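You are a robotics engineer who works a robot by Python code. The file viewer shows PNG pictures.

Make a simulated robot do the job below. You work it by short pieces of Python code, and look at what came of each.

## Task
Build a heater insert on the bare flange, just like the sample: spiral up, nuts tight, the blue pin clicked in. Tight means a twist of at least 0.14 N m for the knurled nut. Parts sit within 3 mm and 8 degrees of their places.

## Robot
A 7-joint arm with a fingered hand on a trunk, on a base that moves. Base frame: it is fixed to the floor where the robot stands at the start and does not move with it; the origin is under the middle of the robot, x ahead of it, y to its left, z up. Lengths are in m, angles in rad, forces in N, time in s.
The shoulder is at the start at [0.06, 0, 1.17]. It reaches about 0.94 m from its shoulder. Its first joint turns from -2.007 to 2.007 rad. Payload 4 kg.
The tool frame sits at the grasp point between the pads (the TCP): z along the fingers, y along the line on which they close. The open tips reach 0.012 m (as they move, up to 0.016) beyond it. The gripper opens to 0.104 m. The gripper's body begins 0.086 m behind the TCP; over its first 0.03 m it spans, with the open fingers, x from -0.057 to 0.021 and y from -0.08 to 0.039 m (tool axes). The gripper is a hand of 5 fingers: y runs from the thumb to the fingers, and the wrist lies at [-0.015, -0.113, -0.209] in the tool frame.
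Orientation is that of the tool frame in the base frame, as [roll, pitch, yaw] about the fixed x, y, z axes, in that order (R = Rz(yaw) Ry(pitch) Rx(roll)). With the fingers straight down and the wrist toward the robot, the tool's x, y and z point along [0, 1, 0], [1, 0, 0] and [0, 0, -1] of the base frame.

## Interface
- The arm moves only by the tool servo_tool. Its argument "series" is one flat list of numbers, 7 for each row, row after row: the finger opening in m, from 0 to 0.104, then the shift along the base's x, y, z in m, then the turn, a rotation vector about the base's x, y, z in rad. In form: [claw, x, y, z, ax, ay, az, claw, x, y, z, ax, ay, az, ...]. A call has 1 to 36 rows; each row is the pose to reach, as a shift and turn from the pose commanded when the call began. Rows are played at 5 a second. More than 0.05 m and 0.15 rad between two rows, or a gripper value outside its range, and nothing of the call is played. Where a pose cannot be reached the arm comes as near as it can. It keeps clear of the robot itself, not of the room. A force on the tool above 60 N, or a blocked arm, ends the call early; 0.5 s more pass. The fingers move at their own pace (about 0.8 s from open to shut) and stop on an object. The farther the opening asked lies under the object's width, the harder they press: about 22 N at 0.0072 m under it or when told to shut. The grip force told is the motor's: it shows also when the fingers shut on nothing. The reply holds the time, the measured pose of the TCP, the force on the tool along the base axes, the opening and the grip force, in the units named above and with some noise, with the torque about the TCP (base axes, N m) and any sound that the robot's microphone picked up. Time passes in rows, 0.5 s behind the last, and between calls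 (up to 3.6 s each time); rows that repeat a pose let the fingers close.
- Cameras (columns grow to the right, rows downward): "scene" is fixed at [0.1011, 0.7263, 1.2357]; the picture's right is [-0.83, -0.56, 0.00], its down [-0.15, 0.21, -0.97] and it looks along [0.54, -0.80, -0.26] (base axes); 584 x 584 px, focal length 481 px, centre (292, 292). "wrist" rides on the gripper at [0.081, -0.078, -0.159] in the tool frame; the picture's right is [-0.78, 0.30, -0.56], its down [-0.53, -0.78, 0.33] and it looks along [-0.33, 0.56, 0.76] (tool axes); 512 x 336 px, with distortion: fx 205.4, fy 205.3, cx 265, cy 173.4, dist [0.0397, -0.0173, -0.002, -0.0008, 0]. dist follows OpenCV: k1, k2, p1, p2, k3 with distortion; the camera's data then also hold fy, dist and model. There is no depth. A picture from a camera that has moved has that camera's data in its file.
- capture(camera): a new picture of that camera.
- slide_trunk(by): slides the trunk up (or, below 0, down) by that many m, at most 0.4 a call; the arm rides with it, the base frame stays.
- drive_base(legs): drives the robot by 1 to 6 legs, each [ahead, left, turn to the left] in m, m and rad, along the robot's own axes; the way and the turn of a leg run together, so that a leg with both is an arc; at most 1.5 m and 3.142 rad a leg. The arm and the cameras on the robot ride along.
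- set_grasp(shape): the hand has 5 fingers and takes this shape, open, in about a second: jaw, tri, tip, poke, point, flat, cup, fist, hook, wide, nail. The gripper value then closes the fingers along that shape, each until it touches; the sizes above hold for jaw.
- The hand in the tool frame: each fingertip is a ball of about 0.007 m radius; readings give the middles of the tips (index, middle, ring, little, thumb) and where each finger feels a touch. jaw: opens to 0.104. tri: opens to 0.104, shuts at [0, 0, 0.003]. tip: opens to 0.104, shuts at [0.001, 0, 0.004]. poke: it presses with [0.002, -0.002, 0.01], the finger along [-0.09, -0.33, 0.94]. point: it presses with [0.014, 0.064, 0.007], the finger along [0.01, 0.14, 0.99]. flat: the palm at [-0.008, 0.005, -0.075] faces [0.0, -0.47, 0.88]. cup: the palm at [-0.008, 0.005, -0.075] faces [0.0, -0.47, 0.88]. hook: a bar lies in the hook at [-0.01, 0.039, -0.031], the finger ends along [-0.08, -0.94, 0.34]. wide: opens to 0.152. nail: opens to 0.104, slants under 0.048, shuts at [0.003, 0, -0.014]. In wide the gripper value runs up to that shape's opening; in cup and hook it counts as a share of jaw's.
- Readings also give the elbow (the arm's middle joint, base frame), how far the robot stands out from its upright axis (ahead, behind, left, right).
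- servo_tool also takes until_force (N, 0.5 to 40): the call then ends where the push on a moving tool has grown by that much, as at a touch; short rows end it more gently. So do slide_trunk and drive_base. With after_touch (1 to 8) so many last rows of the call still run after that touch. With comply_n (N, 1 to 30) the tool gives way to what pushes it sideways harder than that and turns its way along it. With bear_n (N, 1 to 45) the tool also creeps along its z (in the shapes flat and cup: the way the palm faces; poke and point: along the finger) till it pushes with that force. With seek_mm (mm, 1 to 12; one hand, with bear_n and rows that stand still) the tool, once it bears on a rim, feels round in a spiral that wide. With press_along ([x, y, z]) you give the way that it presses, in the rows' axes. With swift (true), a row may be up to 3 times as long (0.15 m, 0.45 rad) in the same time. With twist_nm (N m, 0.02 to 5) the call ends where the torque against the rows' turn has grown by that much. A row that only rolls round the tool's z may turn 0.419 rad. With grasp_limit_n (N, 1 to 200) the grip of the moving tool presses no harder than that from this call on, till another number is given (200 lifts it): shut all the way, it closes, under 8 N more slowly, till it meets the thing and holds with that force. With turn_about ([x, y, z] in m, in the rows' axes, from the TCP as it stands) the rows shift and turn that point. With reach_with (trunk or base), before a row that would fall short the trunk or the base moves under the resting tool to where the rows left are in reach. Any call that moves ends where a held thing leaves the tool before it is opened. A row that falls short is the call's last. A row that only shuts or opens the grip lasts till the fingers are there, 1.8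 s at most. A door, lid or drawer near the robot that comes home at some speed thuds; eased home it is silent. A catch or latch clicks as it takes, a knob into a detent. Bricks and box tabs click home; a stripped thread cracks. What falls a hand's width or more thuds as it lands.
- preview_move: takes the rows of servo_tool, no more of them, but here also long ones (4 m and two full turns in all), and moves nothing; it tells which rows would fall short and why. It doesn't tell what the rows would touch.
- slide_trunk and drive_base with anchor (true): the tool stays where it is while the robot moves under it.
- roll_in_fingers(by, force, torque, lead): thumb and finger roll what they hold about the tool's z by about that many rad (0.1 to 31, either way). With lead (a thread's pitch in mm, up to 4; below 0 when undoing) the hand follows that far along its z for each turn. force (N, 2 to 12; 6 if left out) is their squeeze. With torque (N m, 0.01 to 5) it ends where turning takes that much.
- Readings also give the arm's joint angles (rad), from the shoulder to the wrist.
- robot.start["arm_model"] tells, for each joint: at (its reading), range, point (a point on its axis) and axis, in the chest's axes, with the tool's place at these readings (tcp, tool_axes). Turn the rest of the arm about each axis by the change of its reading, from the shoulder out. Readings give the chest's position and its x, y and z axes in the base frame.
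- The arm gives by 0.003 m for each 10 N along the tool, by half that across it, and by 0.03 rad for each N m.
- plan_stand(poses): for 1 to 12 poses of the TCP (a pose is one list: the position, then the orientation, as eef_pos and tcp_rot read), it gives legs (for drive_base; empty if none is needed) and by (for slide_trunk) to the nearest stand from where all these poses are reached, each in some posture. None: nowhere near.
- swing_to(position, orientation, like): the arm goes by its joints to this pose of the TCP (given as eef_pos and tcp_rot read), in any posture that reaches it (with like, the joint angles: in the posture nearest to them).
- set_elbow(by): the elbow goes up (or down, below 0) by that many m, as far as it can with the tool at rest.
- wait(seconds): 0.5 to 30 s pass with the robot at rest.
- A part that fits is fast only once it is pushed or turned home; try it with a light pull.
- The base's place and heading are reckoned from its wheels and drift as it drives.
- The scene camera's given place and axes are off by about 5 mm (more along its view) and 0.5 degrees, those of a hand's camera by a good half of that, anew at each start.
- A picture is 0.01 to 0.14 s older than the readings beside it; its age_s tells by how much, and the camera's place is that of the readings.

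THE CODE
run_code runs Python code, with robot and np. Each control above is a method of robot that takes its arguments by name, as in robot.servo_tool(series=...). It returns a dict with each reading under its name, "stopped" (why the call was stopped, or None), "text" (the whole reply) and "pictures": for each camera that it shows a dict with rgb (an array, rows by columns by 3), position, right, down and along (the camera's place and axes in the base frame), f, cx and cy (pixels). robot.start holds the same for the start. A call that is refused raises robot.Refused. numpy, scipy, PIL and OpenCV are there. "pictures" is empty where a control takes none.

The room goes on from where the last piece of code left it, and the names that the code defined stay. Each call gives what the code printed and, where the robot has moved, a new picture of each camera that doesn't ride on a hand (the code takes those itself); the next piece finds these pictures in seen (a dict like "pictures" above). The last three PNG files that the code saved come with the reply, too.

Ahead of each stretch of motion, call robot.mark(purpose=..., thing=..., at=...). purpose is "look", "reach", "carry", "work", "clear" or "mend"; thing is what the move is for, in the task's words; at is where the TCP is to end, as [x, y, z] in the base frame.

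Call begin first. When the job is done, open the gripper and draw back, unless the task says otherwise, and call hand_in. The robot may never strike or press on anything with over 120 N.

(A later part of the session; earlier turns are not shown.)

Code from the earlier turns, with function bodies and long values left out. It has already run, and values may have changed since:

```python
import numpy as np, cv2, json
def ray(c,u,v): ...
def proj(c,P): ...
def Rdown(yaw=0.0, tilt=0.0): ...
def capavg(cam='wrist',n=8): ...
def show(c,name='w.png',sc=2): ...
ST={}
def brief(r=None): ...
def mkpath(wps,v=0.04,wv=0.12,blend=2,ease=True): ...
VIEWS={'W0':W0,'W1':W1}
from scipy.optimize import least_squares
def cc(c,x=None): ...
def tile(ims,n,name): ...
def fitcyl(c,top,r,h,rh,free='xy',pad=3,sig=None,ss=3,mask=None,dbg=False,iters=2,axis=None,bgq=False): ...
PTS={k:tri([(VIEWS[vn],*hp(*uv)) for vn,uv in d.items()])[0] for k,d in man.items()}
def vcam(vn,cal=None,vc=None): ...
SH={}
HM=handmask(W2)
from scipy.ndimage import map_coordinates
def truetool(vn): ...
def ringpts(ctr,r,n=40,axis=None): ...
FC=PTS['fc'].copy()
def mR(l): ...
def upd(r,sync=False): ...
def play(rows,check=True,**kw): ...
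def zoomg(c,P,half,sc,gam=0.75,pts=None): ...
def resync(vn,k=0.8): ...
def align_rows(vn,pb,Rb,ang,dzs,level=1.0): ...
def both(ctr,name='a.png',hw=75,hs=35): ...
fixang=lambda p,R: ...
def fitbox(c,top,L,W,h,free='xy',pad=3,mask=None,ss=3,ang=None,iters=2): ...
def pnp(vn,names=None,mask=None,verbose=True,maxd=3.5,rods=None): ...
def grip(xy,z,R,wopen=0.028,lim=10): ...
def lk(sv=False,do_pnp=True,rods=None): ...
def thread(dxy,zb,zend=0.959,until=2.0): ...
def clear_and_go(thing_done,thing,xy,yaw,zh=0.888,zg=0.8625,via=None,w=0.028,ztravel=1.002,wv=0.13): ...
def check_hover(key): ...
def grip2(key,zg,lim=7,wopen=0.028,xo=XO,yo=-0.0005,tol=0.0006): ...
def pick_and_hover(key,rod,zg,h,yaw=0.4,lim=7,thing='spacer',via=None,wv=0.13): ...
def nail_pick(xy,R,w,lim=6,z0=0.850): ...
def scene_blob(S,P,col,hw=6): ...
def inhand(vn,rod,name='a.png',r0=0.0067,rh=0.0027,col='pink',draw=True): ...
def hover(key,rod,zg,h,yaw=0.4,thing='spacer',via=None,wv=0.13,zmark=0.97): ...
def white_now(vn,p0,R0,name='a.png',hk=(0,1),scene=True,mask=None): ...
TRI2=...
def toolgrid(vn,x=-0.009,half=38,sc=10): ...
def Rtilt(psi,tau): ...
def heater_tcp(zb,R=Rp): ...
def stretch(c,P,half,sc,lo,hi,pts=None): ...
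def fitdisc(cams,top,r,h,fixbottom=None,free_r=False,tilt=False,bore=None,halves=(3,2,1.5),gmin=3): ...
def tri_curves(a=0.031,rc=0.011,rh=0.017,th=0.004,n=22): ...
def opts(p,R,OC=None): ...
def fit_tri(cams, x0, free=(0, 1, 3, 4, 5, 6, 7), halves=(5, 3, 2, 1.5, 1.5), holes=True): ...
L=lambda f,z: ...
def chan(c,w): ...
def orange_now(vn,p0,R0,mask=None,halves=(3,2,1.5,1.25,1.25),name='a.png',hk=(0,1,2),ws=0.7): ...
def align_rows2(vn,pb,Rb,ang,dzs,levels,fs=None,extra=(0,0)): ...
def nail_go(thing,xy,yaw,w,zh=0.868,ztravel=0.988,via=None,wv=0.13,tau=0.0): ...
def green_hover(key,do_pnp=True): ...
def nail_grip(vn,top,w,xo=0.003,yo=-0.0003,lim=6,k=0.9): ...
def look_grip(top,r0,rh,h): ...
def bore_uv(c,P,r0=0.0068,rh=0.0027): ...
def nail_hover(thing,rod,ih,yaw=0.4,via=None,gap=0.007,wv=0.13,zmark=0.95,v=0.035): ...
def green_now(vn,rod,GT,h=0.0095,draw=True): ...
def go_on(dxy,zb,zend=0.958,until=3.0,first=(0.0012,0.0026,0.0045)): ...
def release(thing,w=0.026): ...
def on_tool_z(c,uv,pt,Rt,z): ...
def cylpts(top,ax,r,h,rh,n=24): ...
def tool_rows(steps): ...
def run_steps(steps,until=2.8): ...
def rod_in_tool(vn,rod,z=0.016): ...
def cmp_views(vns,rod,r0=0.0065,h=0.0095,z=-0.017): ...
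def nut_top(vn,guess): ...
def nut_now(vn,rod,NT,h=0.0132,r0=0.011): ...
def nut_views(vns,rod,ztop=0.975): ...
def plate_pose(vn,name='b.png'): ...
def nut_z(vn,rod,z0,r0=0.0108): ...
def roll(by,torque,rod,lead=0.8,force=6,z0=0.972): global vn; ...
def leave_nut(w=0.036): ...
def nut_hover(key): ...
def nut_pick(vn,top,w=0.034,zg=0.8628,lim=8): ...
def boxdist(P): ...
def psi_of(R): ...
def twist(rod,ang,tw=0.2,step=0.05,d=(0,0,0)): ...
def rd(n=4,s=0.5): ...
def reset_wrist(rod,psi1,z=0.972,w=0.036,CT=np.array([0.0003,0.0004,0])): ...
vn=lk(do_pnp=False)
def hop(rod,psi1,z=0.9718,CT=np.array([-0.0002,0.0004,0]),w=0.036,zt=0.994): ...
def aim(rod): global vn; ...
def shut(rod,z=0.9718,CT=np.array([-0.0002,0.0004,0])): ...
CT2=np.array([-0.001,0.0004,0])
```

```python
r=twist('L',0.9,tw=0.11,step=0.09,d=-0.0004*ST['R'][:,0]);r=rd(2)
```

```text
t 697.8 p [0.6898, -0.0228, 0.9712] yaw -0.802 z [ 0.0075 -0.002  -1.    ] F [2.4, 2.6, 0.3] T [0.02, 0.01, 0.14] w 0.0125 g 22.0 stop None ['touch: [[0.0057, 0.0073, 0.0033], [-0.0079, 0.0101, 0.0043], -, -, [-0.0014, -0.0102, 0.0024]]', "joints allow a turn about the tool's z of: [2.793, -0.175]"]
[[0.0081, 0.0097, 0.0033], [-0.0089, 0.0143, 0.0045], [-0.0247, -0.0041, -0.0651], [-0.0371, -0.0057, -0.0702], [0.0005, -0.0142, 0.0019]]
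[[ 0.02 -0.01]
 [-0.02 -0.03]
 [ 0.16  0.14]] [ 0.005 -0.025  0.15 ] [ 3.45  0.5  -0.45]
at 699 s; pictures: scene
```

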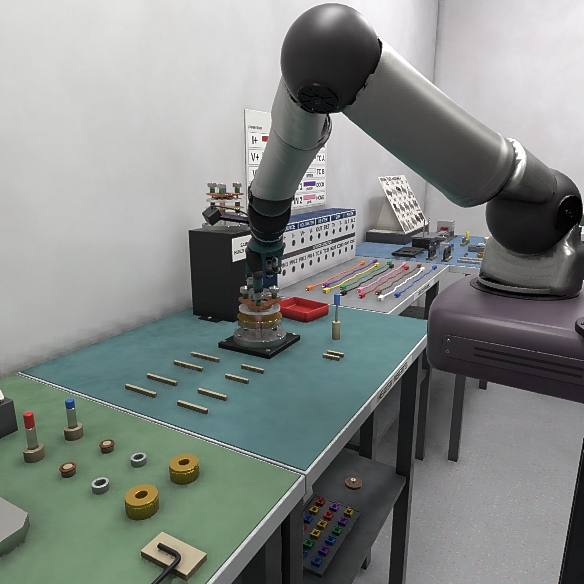

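```python
r=twist('L',0.72,tw=0.07,step=0.08);r=rd(3)
vn=lk(do_pnp=False);pnp(vn,mask=TRI2);rod_in_tool(vn,'L',-0.004)
```

```text
t 700.9 p [0.6889, -0.0226, 0.9703] yaw -1.310 z [ 0.011  -0.0101 -0.9999] F [-0.1, 1.9, 0.2] T [-0.04, 0.0, 0.23] w 0.0124 g 21.8 stop stopped in row 9: the torque grew by the amount asked; the commanded pose is now the measured one ['touch: [[0.0061, 0.006, 0.0031], [-0.0078, 0.0109, 0.0034], -, -, [-0.0028, -0.0089, 0.0022]]', "joints allow a turn about the tool's z of: [2.269, -0.698]", 'stopped in row 9: the torque grew by the amount asked; the commanded pose is now the measured one']
[[0.0099, 0.0093, 0.0026], [-0.0098, 0.0152, 0.0047], [-0.0247, -0.0041, -0.0651], [-0.0371, -0.0057, -0.0702], [-0.0047, -0.0127, 0.0019]]
[[-0.01 -0.05 -0.01]
 [-0.03 -0.09 -0.03]
 [ 0.26  0.08  0.05]] [-0.0233 -0.05    0.13  ] [ 4.6    -2.0333 -0.7333]
W147 n 3 med 0.09 bad [] rods [] true [ 0.6925 -0.0267  0.9718] -read [ 0.3 -0.8  0.1] -cmd [ 5.1 -2.6  0.3] [ -8.7 -11.2  -5.7]
rod in tool [-4.94 -3.5   3.92]
at 702 s; pictures: scene
```

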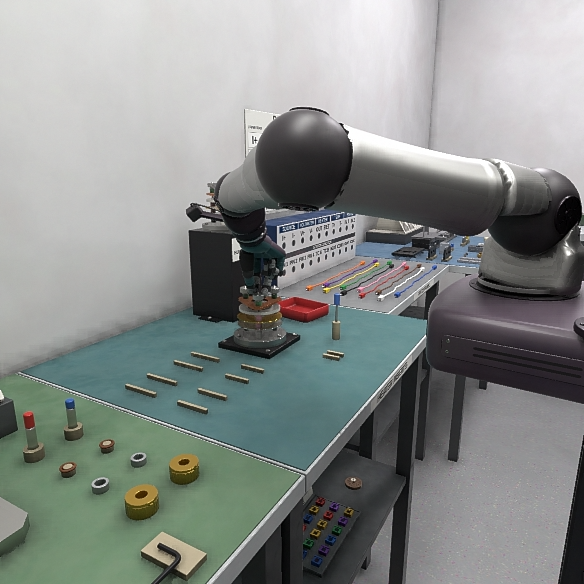

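```python
print(ST['r']['text']);print(ST['p'],psi_of(ST['R']));show(VIEWS[vn],'w.png')
S=capavg('scene',24);cs=cc(S)
tile([zoomg(cs,np.r_[PTS['pin'][:2],0.905],34,12,pts=np.c_[np.tile(PTS['pin'][:2],(11,1)),np.linspace(.85,.95,11)]),zoomg(cs,np.r_[FC,0.92],34,12)],2,'a.png')
print(SH.get('pin'),[k for k in VIEWS if not k.startswith('W')])
```

```text
time_s: 702.4
eef_pos: [0.6922, -0.0259, 0.9717]
tcp_rot: [3.128, -0.012, 0.254]
wrist_force: [8.5, -7.7, -0.5]
mean force: [7.07, -6.1, 0.1]
wrist_torque: [-0.01, -0.03, 0.05]
gripper_width: 0.0078
grasp_force: 21.9
shape: tri
fingertips: [[0.0075, 0.0066, 0.003], [-0.01, 0.0103, 0.0025], [-0.0247, -0.0041, -0.0651], [-0.0371, -0.0057, -0.0702], [0.012, 0.0032, -0.0034]]
touch: [-, [-0.0075, 0.0059, 0.0037], -, -, -]
joint angles: [-1.038, 1.382, -1.447, 1.73, 0.929, 0.918, 0.846]
elbow: [0.3744, 0.2949, 1.2323]
trunk travel left (down, up): [-0.747, 0.243]
robot x, y, heading: [0.1361, -0.0014, 0.004]
stands out: [0.588, 0.276, 0.376, 0.276]
chest position: [0.1388, 0.0003, 1.1652]
chest axes: [[1.0, -0.0005, -0.0029], [0.0005, 1.0, -0.0007], [0.0029, 0.0007, 1.0]]
[ 0.6874 -0.024   0.9715] -1.3098970722739964
Traceback (most recent call last):
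  File "code229", line 4, in <module>
    tile([zoomg(cs,np.r_[PTS['pin'][:2],0.905],34,12,pts=np.c_[np.tile(PTS['pin'][:2],(11,1)),np.linspace(.85,.95,11)]),zoomg(cs,np.r_[FC,0.92],34,12)],2,'a.png')
                                                                                                                        ~~~~~^^^^^^^^^^^^^^^^^^^^^^^^^
  File "code37", line 4, in zoomg
    d=dict(c);d['rgb']=(255*(c['f32'].clip(0,255)/255)**gam).astype(np.uint8);return zoom(d,P,half,sc,pts)
                                                                                     ~~~~^^^^^^^^^^^^^^^^^
  File "code11", line 21, in zoom
    uv=proj(c,P)[0]; u0=int(round(uv[0]))-half; v0=int(round(uv[1]))-half
       ~~~~^^^^^
  File "code3", line 11, in proj
    P=np.atleast_2d(np.array(P,float))-np.array(c['position'])
      ~~~~~~~~~~~~~~~~~~~~~~~~~~~~~~~~^~~~~~~~~~~~~~~~~~~~~~~~
ValueError: operands could not be broadcast together with shapes (1,4) (3,)
at 702 s; pictures: w.png
```

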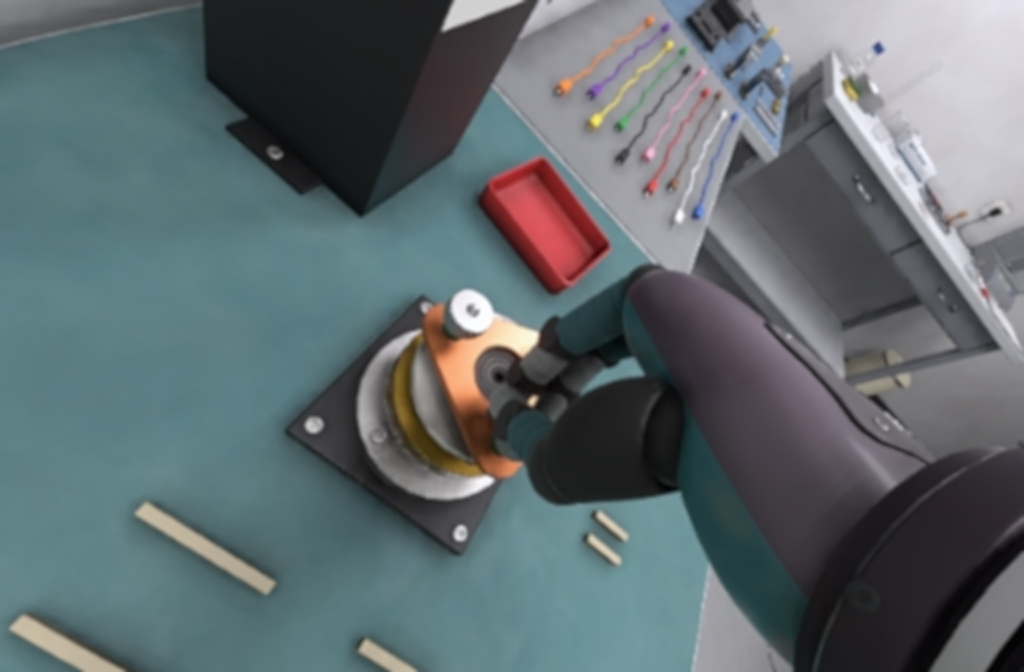

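```python
tile([zoomg(cs,np.r_[PTS['pin'][:2],0.905],34,12,pts=np.c_[np.tile(PTS['pin'][:2],(11,1)),np.linspace(.85,.95,11)]),zoomg(cs,np.r_[FC[:2],0.92],34,12)],2,'a.png')
print(SH.get('pin'),[k for k in VIEWS if not k.startswith('W')],FC)
# views that saw the pin
L_=[]
for k in VIEWS:
    try:
        c=vcam(k);d=PTS['pin']-c['position'];uv=proj(c,np.r_[PTS['pin'][:2],0.91])[0]
        if d@c['along']>0.5*np.linalg.norm(d) and 20<uv[0]<490 and 30<uv[1]<310 and HM[int(uv[1]),int(uv[0])]: L_.append((round(float(np.linalg.norm(d)),3),k,uv.round(0)))
    except Exception as e: pass
print(sorted(L_,key=lambda x:x[0])[:12])
ks=[x[1] for x in sorted(L_,key=lambda x:x[0])[:6]]
tile([zoomg(vcam(k),np.r_[PTS['pin'][:2],0.915],50,5,pts=np.c_[np.tile(PTS['pin'][:2],(11,1)),np.linspace(.85,.95,11)]) for k in ks],3,'b.png')
```

```text
(0.0055, 0.018, 0) ['S0', 'S5', 'S36'] [ 0.7072 -0.0543  0.876 ]
[(0.155, 'W20', array([239.,  40.])), (0.156, 'W21', array([239.,  40.])), (0.169, 'W22', array([222.,  72.])), (0.172, 'W19', array([217.,  79.])), (0.179, 'W139', array([ 61., 281.])), (0.26, 'W2', array([252., 170.])), (0.286, 'W138', array([315., 266.])), (0.309, 'W68', array([383., 134.])), (0.311, 'W69', array([378., 136.])), (0.312, 'W65', array([382., 134.])), (0.312, 'W67', array([380., 135.])), (0.312, 'W70', array([374., 138.]))]
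at 702 s; pictures: a.png, b.png
```

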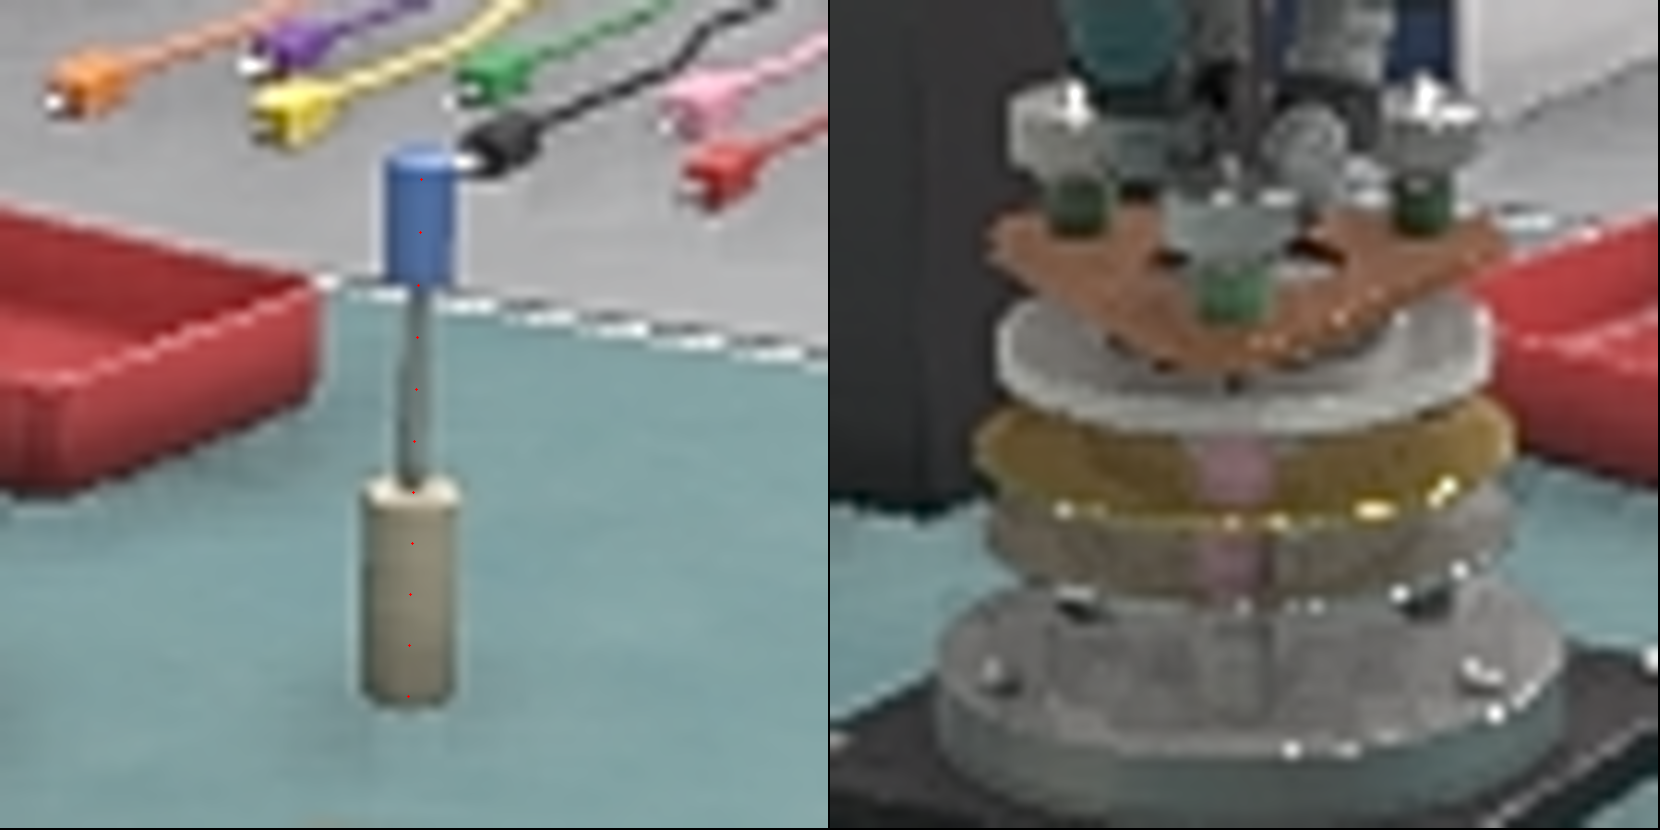

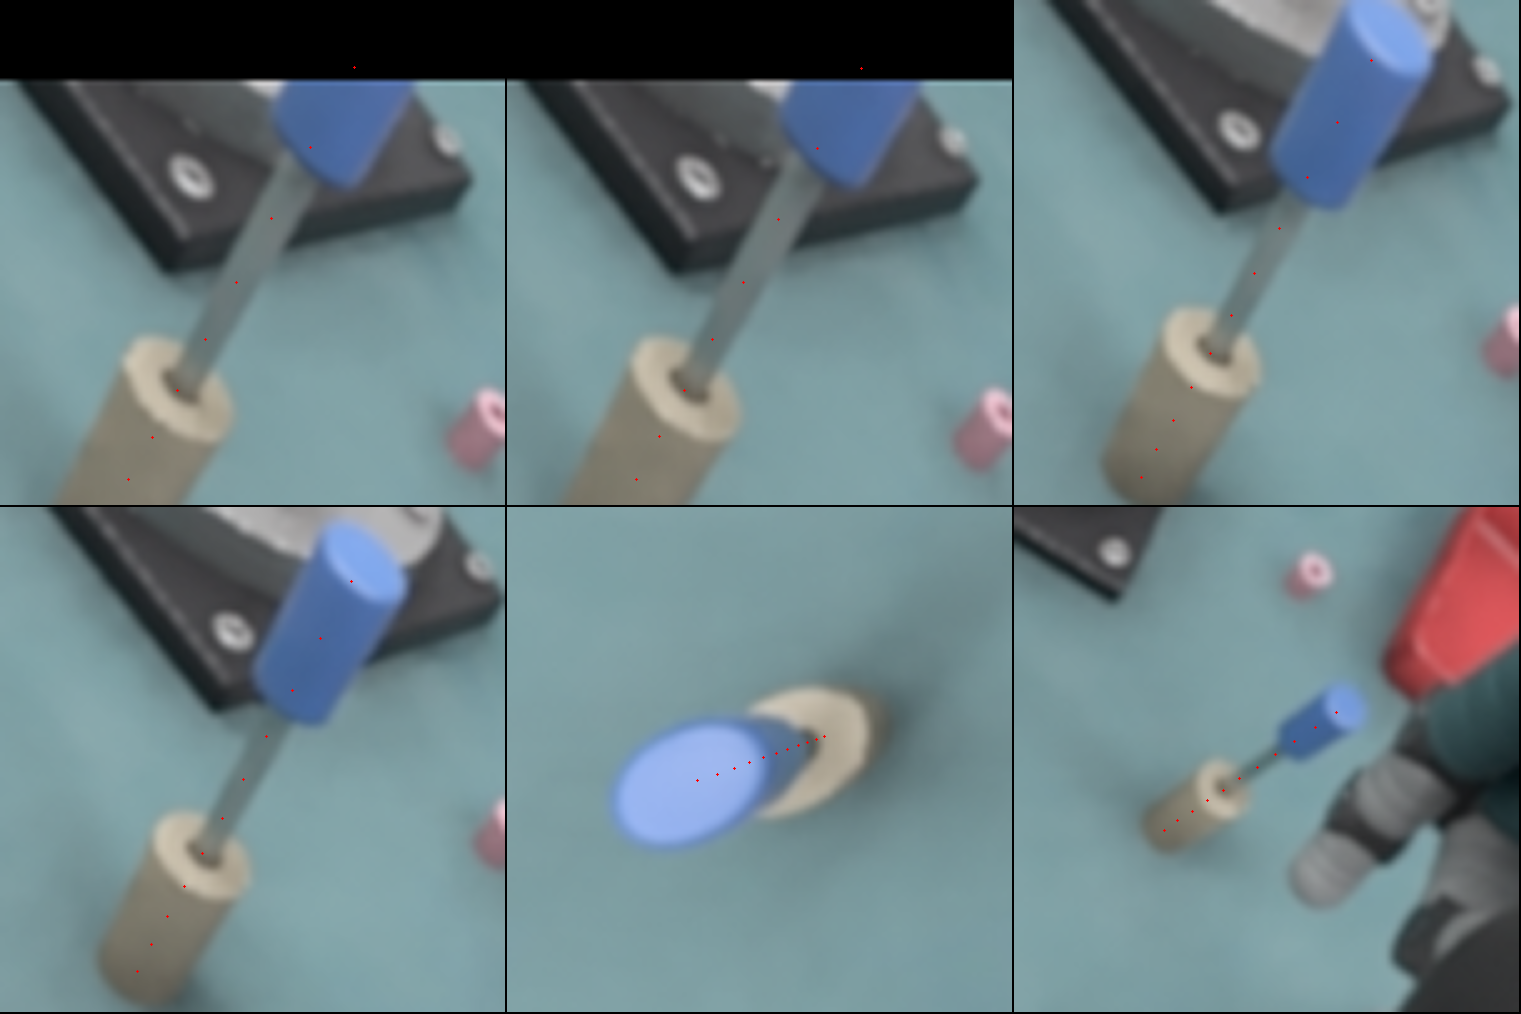

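```python
ST['p']=np.array([0.6890,-0.0232,0.9710]);p=ST['p'].copy();R0=ST['R'];a0=psi_of(R0);q=p+0.003*R0[:,0]
R1=Rdown(0.6);PIN=np.array([0.5850,-0.1737,0.954])
robot.mark(purpose='clear',thing='knurled nut',at=[float(q[0]),float(q[1]),1.0])
r=play([(q,R0,0.04),(q+[0,0,0.002],R0,0.04),(q+[0,0,0.008],R0,0.04)]);print(r['fingertips'])
robot.mark(purpose='reach',thing='blue pin',at=[float(PIN[0]),float(PIN[1]),0.952])
rows=mkpath([(q+[0,0,0.034],Rdown(a0+0.15),0.04,0.015),((0.63,-0.105,1.012),Rdown(-0.2),0.04),(np.r_[PIN[:2],0.992],R1,0.04),(np.r_[PIN[:2],0.992],R1,0.04)],0.04,0.14,1.5)
r=play(rows)
r=robot.set_grasp(shape='tip');upd(r);brief(r);ST['w']=r['gripper_width']
vn=lk(do_pnp=False);pnp(vn,mask=HM);show(VIEWS[vn],'w.png')
```

```text
t 703.6 p [0.6923, -0.021, 0.9787] yaw -1.315 z [ 0.0095 -0.0085 -0.9999] F [-0.4, 0.0, 1.2] T [0.01, 0.01, 0.0] w 0.0419 g 0.0 stop None ["joints allow a turn about the tool's z of: [2.269, -0.698]"]
   read-cmd [ 0.4  1.4 -0.3] q [-1.038, 1.372, -1.457, 1.714, 0.913, 0.941, 0.852] chest z 1.1665
[[0.0093, 0.0266, 0.0048], [-0.0087, 0.0261, 0.0042], [-0.0245, -0.0073, -0.0555], [-0.0379, -0.0083, -0.0629], [-0.0012, -0.0294, 0.0035]]
t 707.5 p [0.5854, -0.1728, 0.9937] yaw 0.596 z [ 0.0015  0.0131 -0.9999] F [0.7, 0.5, 0.3] T [0.0, 0.0, 0.0] w 0.041 g 0.0 stop None ["joints allow a turn about the tool's z of: [6.283, -2.793]"]
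   read-cmd [0.4 0.9 1.7] q [0.211, 0.592, -0.597, 1.943, 1.272, 1.014, -2.206] chest z 1.1679
t 708.4 p [0.5854, -0.1729, 0.9938] yaw 0.594 z [ 0.0015  0.0131 -0.9999] F [-0.5, -0.2, 0.2] T [0.01, 0.01, 0.0] w 0.0927 g 0.0 stop None []
W148 n 11 med 0.10 bad ['scr3'] rods [] true [ 0.5852 -0.1735  0.993 ] -read [-0.2 -0.6 -0.8] -cmd [0.2 0.2 1. ] [ 9.  -3.4 -6.1]
at 712 s; pictures: scene, w.png
```

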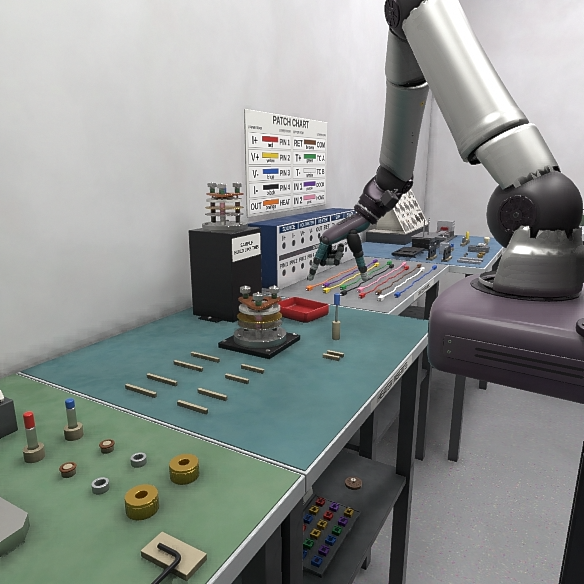

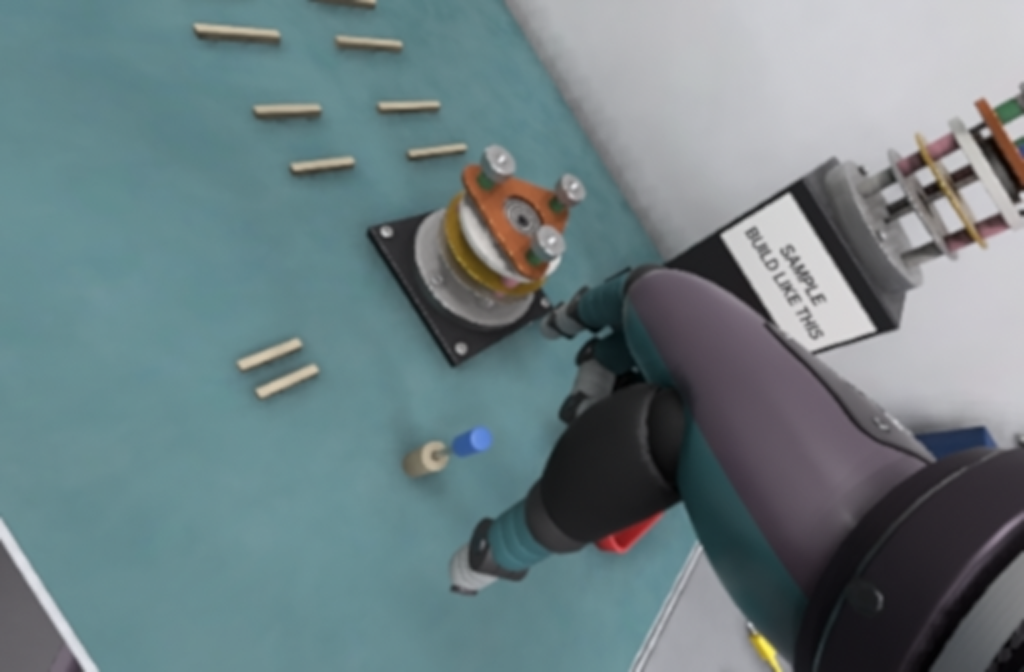

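```python
def tri_rays(R_):
    A=np.zeros((3,3));b=np.zeros(3)
    for o,d in R_: M=np.eye(3)-np.outer(d,d);A+=M;b+=M@o
    P=np.linalg.solve(A,b);return P,[round(float(np.linalg.norm(np.cross(d,P-o))*1e3),2) for o,d in R_]
RR=[];ims=[]
for k in ['W148','W139','W19','W2']:
    c=vcam(k);f=fitcyl(c,[0.585,-0.1737,0.954],0.006,0.022,0,free='xyr',iters=3)
    if f is None: continue
    print(k,f['top'],f['r'],f['rms']);RR.append(ray(c,*f['uv']));ims.append(f['vis'])
f=fitcyl(cs,[0.585,-0.1737,0.954],0.006,0.022,0,free='xzh',iters=3);print('scene',f['top'],f['h']);
P,res=tri_rays(RR);print(P,res);PINTOP=P
RR=[]
for k in ['W148','W19','W22','W2']:
    c=vcam(k);f=fitcyl(c,[0.5852,-0.1737,0.890],0.008,0.04,0.003,free='xy',iters=3)
    if f is None: continue
    print(k,f['top'],f['rms']);RR.append(ray(c,*f['uv']))
print(tri_rays(RR))
c=vcam('W148');pts=np.vstack([cylpts(P,np.array([0,0,1.]),0.006,0.022,0.0001),np.c_[np.tile(P[:2],(11,1)),np.linspace(.85,.95,11)]])
tile([zoomg(c,P-[0,0,0.04],32,12,pts=pts),zoomg(vcam('W19'),P-[0,0,0.03],48,8,pts=pts)],2,'a.png')
```

```text
W148 [ 0.5851 -0.1734  0.954 ] 0.0060323180776318775 4.838599733426601
W139 [ 0.5854 -0.1734  0.954 ] 0.005747296521851472 10.997112137404699
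W19 [ 0.5843 -0.1746  0.954 ] 0.006627443084963599 26.421366028924602
W2 [ 0.5843 -0.1729  0.954 ] 0.0059140527737483435 8.0388356588355
scene [ 0.5855 -0.1737  0.9537] 0.024103636993962247
[ 0.5855 -0.1736  0.953 ] [0.22, 0.23, 0.36, 0.27]
W148 [ 0.5848 -0.1732  0.89  ] 13.626534302966402
W19 [ 0.5843 -0.1742  0.89  ] 14.923317123840025
W22 [ 0.585  -0.1738  0.89  ] 15.608984228682852
W2 [ 0.5843 -0.1725  0.89  ] 12.495348958703183
(array([ 0.5856, -0.1733,  0.8885]), [0.21, 0.24, 0.53, 0.38])
at 712 s; pictures: a.png
```

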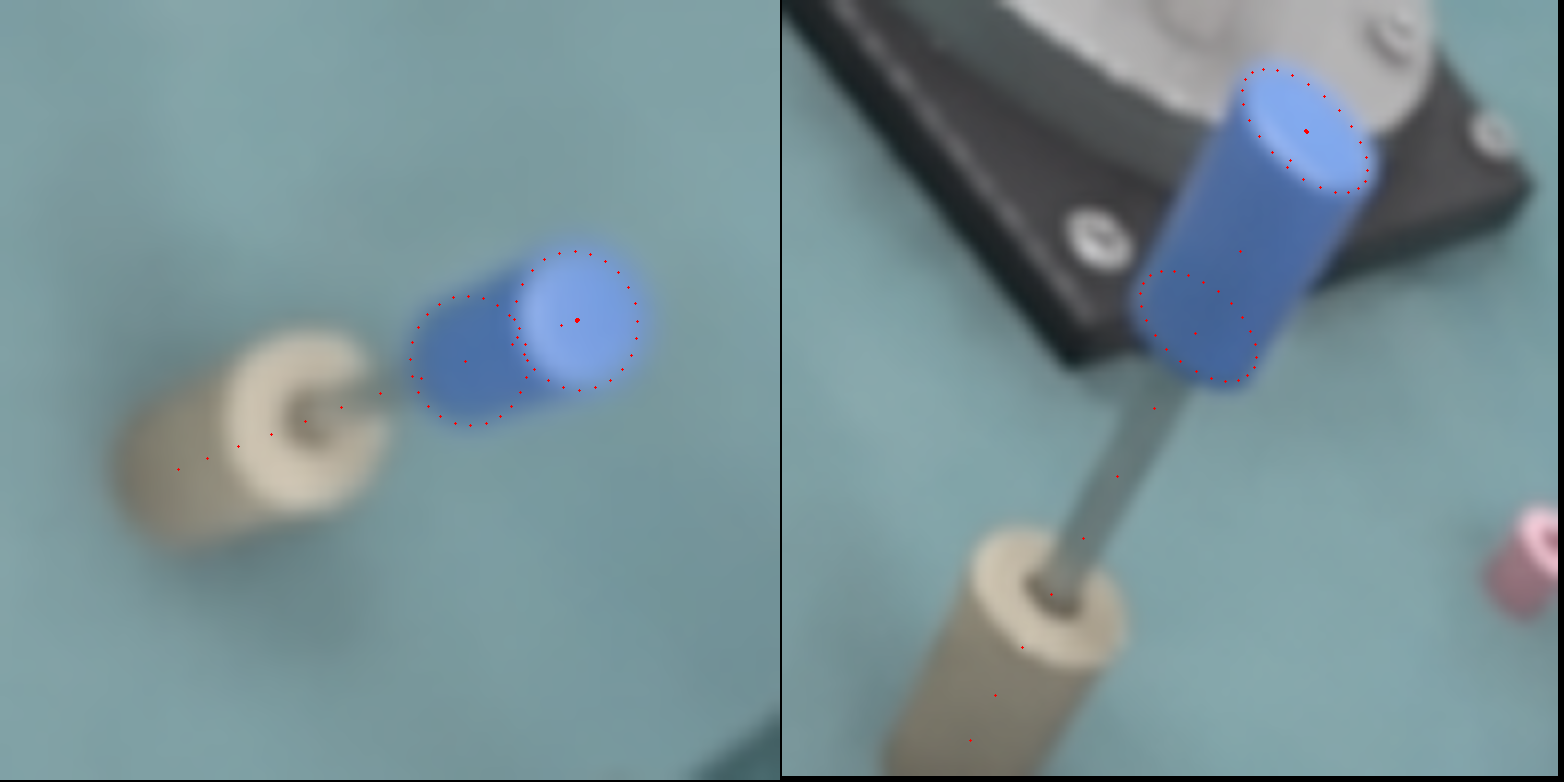

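```python
PIN=np.array([0.5854,-0.1735,0.9535]);resync(vn,0.7);R=ST['R'];CP=np.array([0.0005,-0.0004,0])
t=np.r_[PIN[:2],0.950]-R@CP
r=play([(np.r_[t[:2],z],R,0.028) for z in (0.989,0.981,0.971,0.961,0.953,0.950)])
vn=lk(do_pnp=False);pnp(vn,mask=HM);c=vcam(vn);pt,Rt=truetool(vn)
f=fitcyl(c,PIN,0.006,0.022,0,free='xy',iters=3,mask=HM);print(f['top'],'in tool',(Rt.T@(f['top']-pt)*1e3).round(1),(Rt.T@(PIN-pt)*1e3).round(1),r['fingertips'])
S=capavg('scene',16);pts=np.vstack([cylpts(PIN,np.array([0,0,1.]),0.006,0.022,0.0001),np.c_[np.tile(PIN[:2],(11,1)),np.linspace(.85,.95,11)]])
tile([zoomg(c,PIN-[0,0,0.02],36,10,pts=pts),zoomg(cc(S),PIN-[0,0,0.01],20,18,pts=pts)],2,'a.png')
```

```text
t 716.2 p [0.5866, -0.1732, 0.9494] yaw 0.592 z [ 0.0041  0.0112 -0.9999] F [-0.5, 0.8, 0.6] T [-0.01, 0.01, -0.01] w 0.0306 g 0.0 stop None ["joints allow a turn about the tool's z of: [6.283, -2.793]"]
   read-cmd [ 0.6  0.5 -0.6] q [0.243, 0.698, -0.553, 1.946, 1.384, 0.984, -2.325] chest z 1.1683
W149 n 10 med 0.09 bad ['scr3'] rods [] true [ 0.5866 -0.1734  0.9497] -read [ 0.  -0.2  0.3] -cmd [ 0.6  0.3 -0.3] [10.6 -2.2 -6.1]
[ 0.5854 -0.1734  0.9535] in tool [ 0.7 -1.  -3.8] [ 0.6 -1.  -3.8] [[0.0002, 0.0202, 0.0034], [-0.0096, -0.0038, -0.0466], [-0.0245, -0.0073, -0.0555], [-0.0358, -0.009, -0.0619], [-0.0004, -0.0217, 0.0026]]
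at 716 s; pictures: scene, a.png
```

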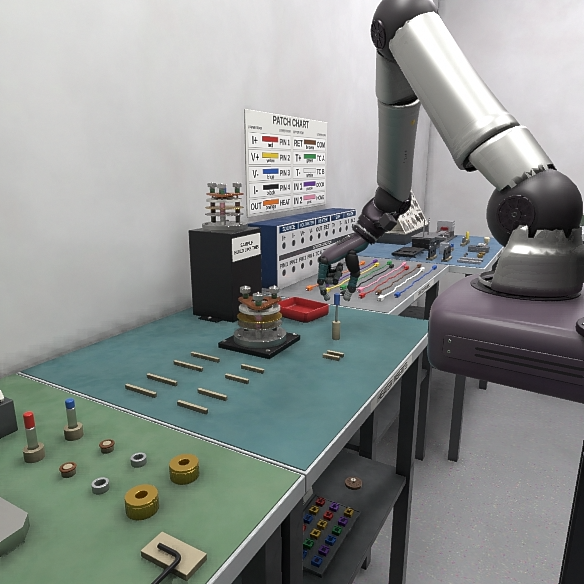

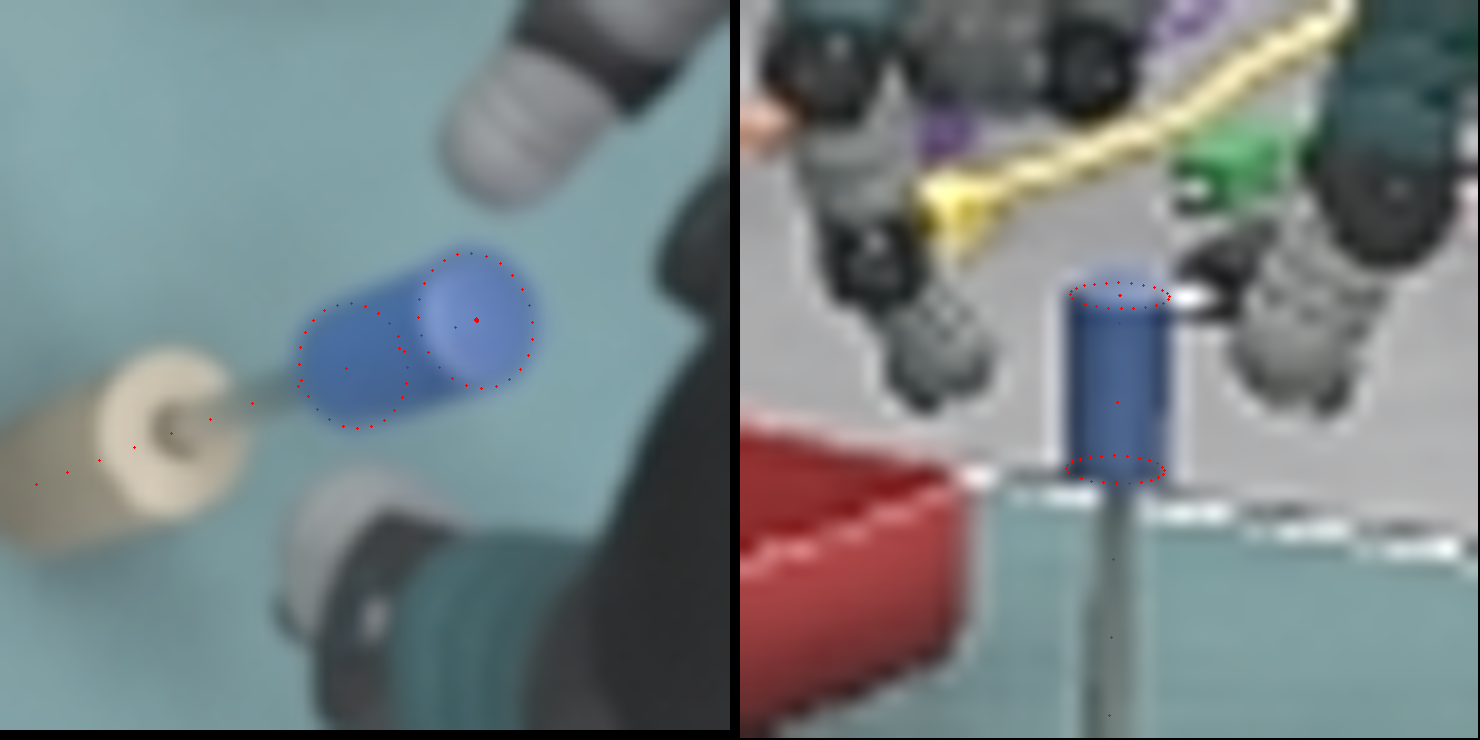

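```python
p=ST['p'].copy();R=ST['R']
r=play([(p,R,0.0)],grasp_limit_n=10);print(r['fingertips']);assert r['gripper_width']>0.004 and r.get('touch')
vg=lk(do_pnp=False);pnp(vg,mask=HM);c=vcam(vg);pt,Rt=truetool(vg)
f=fitcyl(c,PIN,0.006,0.022,0,free='xy',iters=3,mask=HM);print(f['top'],'in tool',(Rt.T@(f['top']-pt)*1e3).round(1))
assert np.linalg.norm(r['wrist_force'])<3
robot.mark(purpose='carry',thing='blue pin',at=[float(FC[0]),float(FC[1]),0.966])
r=play([(p+[0,0,z],R,0.0) for z in (0.003,0.008,0.015,0.023,0.031,0.039,0.047,0.055)],until_force=5)
vn=lk(do_pnp=False);pnp(vn,mask=HM);VIEWS[vn]['S']=capavg('scene',24);c=vcam(vn);pt,Rt=truetool(vn);T_=pt+Rt@[0.0006,-0.001,-0.0038]
pts=np.vstack([cylpts(T_,np.array([0,0,1.]),0.006,0.022,0.0001),T_-np.outer(np.linspace(0,0.11,12),[0,0,1])])
tile([zoomg(c,T_-[0,0,0.05],40,10,pts=pts),zoomg(cc(VIEWS[vn]['S']),T_-[0,0,0.07],40,10,pts=pts)],2,'a.png')
```

```text
t 718.2 p [0.5858, -0.1722, 0.9495] yaw 0.594 z [ 0.0015  0.0131 -0.9999] F [0.6, 0.4, 0.6] T [-0.02, -0.03, 0.01] w 0.0107 g 10.1 stop None ['mean force: [0.09, -0.32, 0.13]', 'touch: [[0.0004, 0.0065, 0.004], -, -, -, [-0.0001, -0.0073, 0.0031]]', "joints allow a turn about the tool's z of: [6.283, -2.793]"]
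   read-cmd [-0.2  1.5 -0.5] q [0.243, 0.698, -0.552, 1.948, 1.384, 0.984, -2.323] chest z 1.1683
[[0.0011, 0.0099, 0.0046], [-0.0073, -0.0025, -0.053], [-0.0249, -0.0072, -0.0611], [-0.0355, -0.0077, -0.0676], [0.0003, -0.0115, 0.0018]]
W150 n 9 med 0.10 bad ['pin'] rods [] true [ 0.5869 -0.1726  0.9496] -read [ 1.1 -0.4  0.1] -cmd [ 0.9  1.1 -0.4] [11.6 -4.3 -6.3]
[ 0.5866 -0.1731  0.9535] in tool [-0.2 -0.5 -3.9]
t 720.9 p [0.5868, -0.1726, 1.0043] yaw 0.594 z [ 0.0015  0.0131 -0.9999] F [1.0, 0.4, -0.2] T [-0.03, -0.01, -0.03] w 0.0107 g 10.0 stop None ['touch: [[0.0007, 0.0059, 0.0039], -, -, -, [0.0002, -0.0063, 0.0033]]', "joints allow a turn about the tool's z of: [6.283, -2.793]"]
   read-cmd [ 0.8  1.1 -0.7] q [0.183, 0.569, -0.625, 1.937, 1.251, 1.026, -2.169] chest z 1.1682
W151 n 9 med 0.10 bad [] rods [] true [ 0.5872 -0.1729  1.0048] -read [ 0.4 -0.3  0.5] -cmd [ 1.2  0.8 -0.2] [ 9.9 -1.3 -5.4]
at 721 s; pictures: scene, a.png
```

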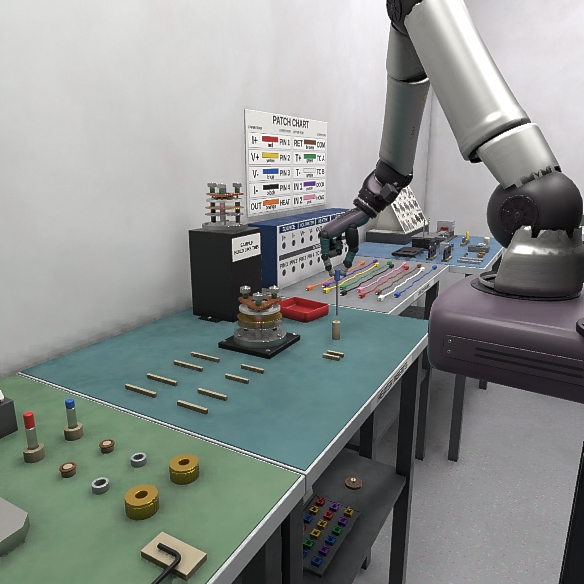

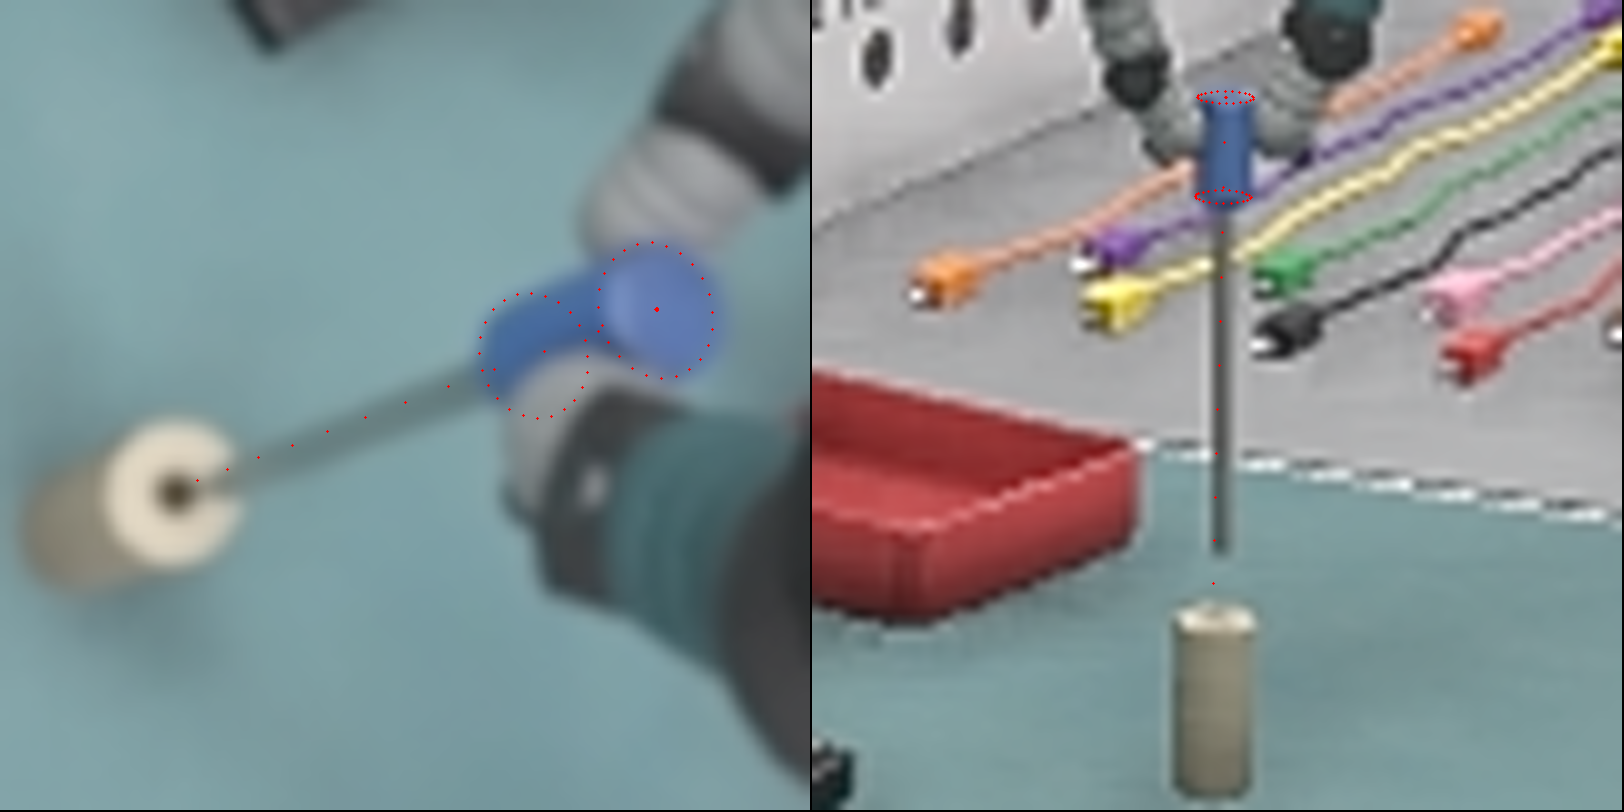

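```python
def line_obs(c,A,B,n=25,half=4.5):
    P=A+np.outer(np.linspace(0,1,n),B-A);uv=proj(c,P);d=np.gradient(uv,axis=0);d/=np.linalg.norm(d,axis=1)[:,None];nn=np.c_[-d[:,1],d[:,0]]
    t=np.linspace(-half,half,41);out=[];st=[]
    for p,m in zip(uv,nn):
        q=p+t[:,None]*m;v=np.stack([map_coordinates(c['f32'][...,k],[q[:,1],q[:,0]],order=1) for k in range(3)],1)
        bg=v[:3].mean(0)+(v[-3:].mean(0)-v[:3].mean(0))*((t+half)/(2*half))[:,None];w=np.linalg.norm(v-bg,axis=1);st.append(w.max()/(5+np.linalg.norm(v[-3:].mean(0)-v[:3].mean(0))));w=np.clip(w-0.3*w.max(),0,None)
        out.append((w*t).sum()/w.sum())
    return uv+np.array(out)[:,None]*nn,nn,np.array(st),np.array(out)
def pin_fit(vn,x0,wr=(0.04,0.095),sr=(0.035,0.098),L=0.1025,name='a.png',verbose=True):
    """x0: tool x,y of the head top and lean dx/dz,dy/dz (tool)"""
    c=vcam(vn);cs=cc(VIEWS[vn]['S']);pt,Rt=truetool(vn);x=np.array(x0,float)
    def axis(x): a=np.r_[x[2:4],1];return pt+Rt@np.r_[x[:2],PZ],Rt@(a/np.linalg.norm(a))
    for it in range(3):
        T_,a=axis(x);ow=line_obs(c,T_+wr[0]*a,T_+wr[1]*a,25,4.5);os_=line_obs(cs,T_+sr[0]*a,T_+sr[1]*a,40,3.0)
        f=fitcyl(c,T_,0.006,0,0,pad=1,iters=2);sw=np.linspace(*wr,25);ss=np.linspace(*sr,40)
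        def F(x):
            T_,a=axis(x)
            return np.r_[((proj(c,T_+np.outer(sw,a))-ow[0])*ow[1]).sum(1)*np.clip(ow[2]/2,0,1)/0.4,((proj(cs,T_+np.outer(ss,a))-os_[0])*os_[1]).sum(1)*np.clip(os_[2]/2,0,1)/0.5,(proj(c,T_)[0]-f['uv'])/0.2]
        s=least_squares(F,x,x_scale=[1e-3,1e-3,1e-2,1e-2],loss='cauchy');x=s.x
    T_,a=axis(x);tip=T_+L*a
    if verbose: print(vn,'top in tool',(x[:2]*1e3).round(2),'lean tool',x[2:].round(4),'axis base',a.round(4),'tip',tip.round(4),'res w',np.std(ow[3]).round(2),'s',np.std(os_[3]).round(2),'n',(ow[2]>1).sum(),(os_[2]>1).sum())
    pts=np.vstack([cylpts(T_,-a,0.006,0.023,0.0001),T_+np.outer(np.linspace(0.03,L,8),a),ringpts(tip,0.0023,8)])
    tile([zoomg(c,T_+0.055*a,36,11,pts=pts),zoomg(cs,T_+0.06*a,36,11,pts=pts)],2,name)
    return x,T_,a,tip
PZ=-0.0039
PX,T_,a,tip=pin_fit(vn,[0,-0.0007,0,-0.015])
```

```text
W151 top in tool [-0.22 -0.52] lean tool [-0.0067 -0.0244] axis base [-0.0151 -0.0094 -0.9998] tip [ 0.5853 -0.1744  0.9062] res w 0.06 s 0.11 n 25 40
at 721 s; pictures: a.png
```

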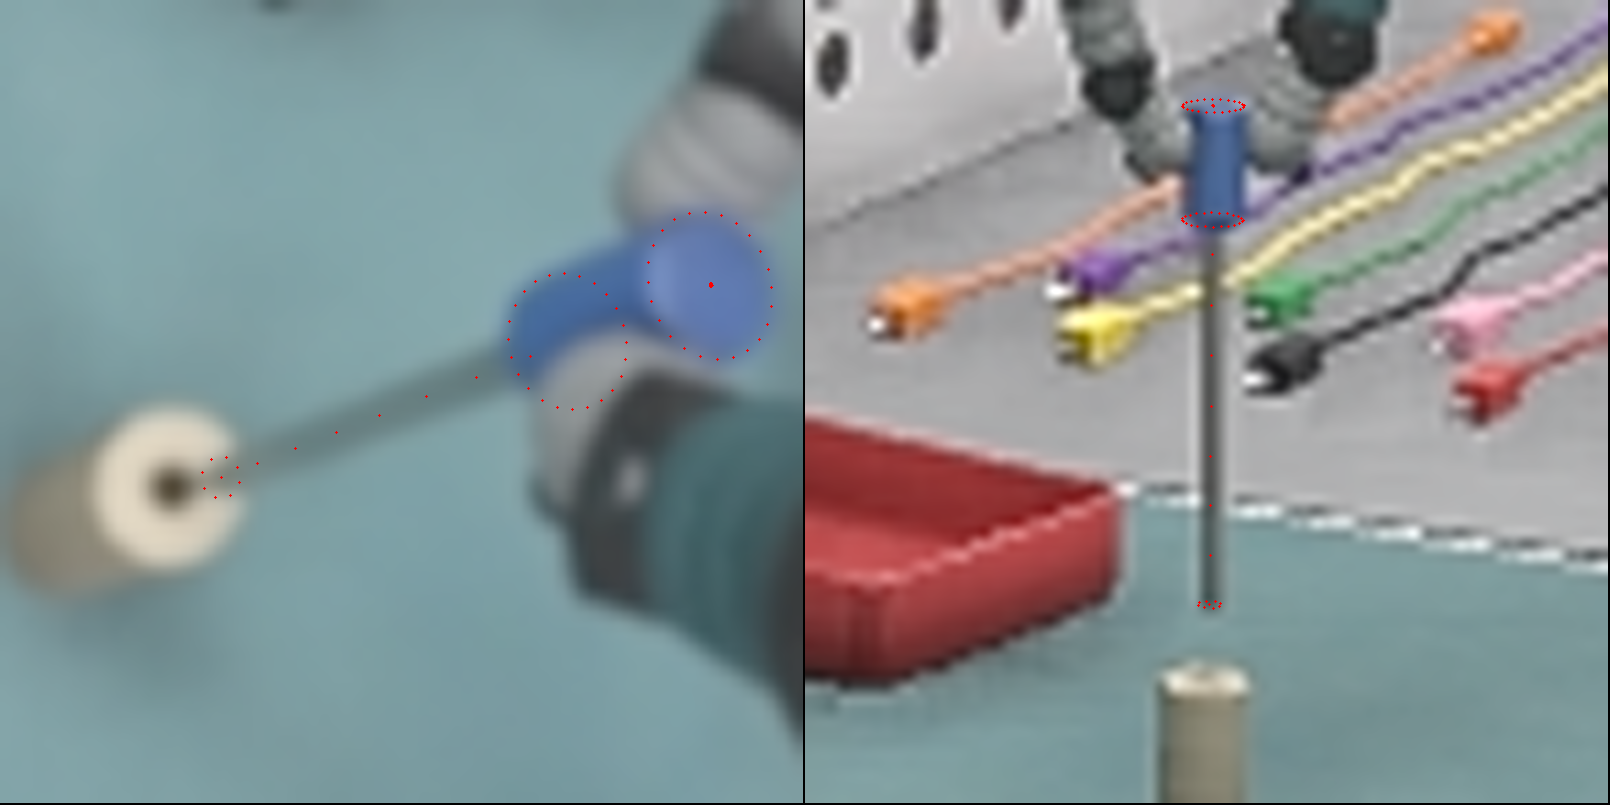

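```python
ims=[];RR=[]
for k in ['W132','W134','W137','W138','W140','W143','W144','W146','W148']:
    c=vcam(k);P=np.r_[FC[:2],0.944];uv=proj(c,P)[0]
    f=fitcyl(c,P,0.003,0,0,pad=1,iters=3);print(k,uv.round(0),((f['top']-P)*1e3).round(2),round(f['rms'],1))
    ims.append(zoomg(c,P,18,13,pts=np.vstack([ringpts(P,0.003,12),ringpts(P+[0,0,0.0045],0.0155,24)])))
tile(ims,3,'a.png')
```

```text
W132 [231. 189.] [1.32 0.61 0.  ] 5.5
W134 [241. 183.] [0.72 0.21 0.  ] 5.8
W137 [219. 192.] [2.2  0.64 0.  ] 7.3
W138 [209. 215.] [ 0.15 -0.54  0.  ] 7.3
W140 [212. 232.] [-0.   -1.42  0.  ] 4.6
W143 [213. 205.] [0.22 0.6  0.  ] 6.3
W144 [254. 253.] [5.36 0.69 0.  ] 2.4
W146 [256. 252.] [-1.34  1.72  0.  ] 2.3
W148 [260. 109.] [-0.13 -0.38  0.  ] 4.4
at 721 s; pictures: a.png
```

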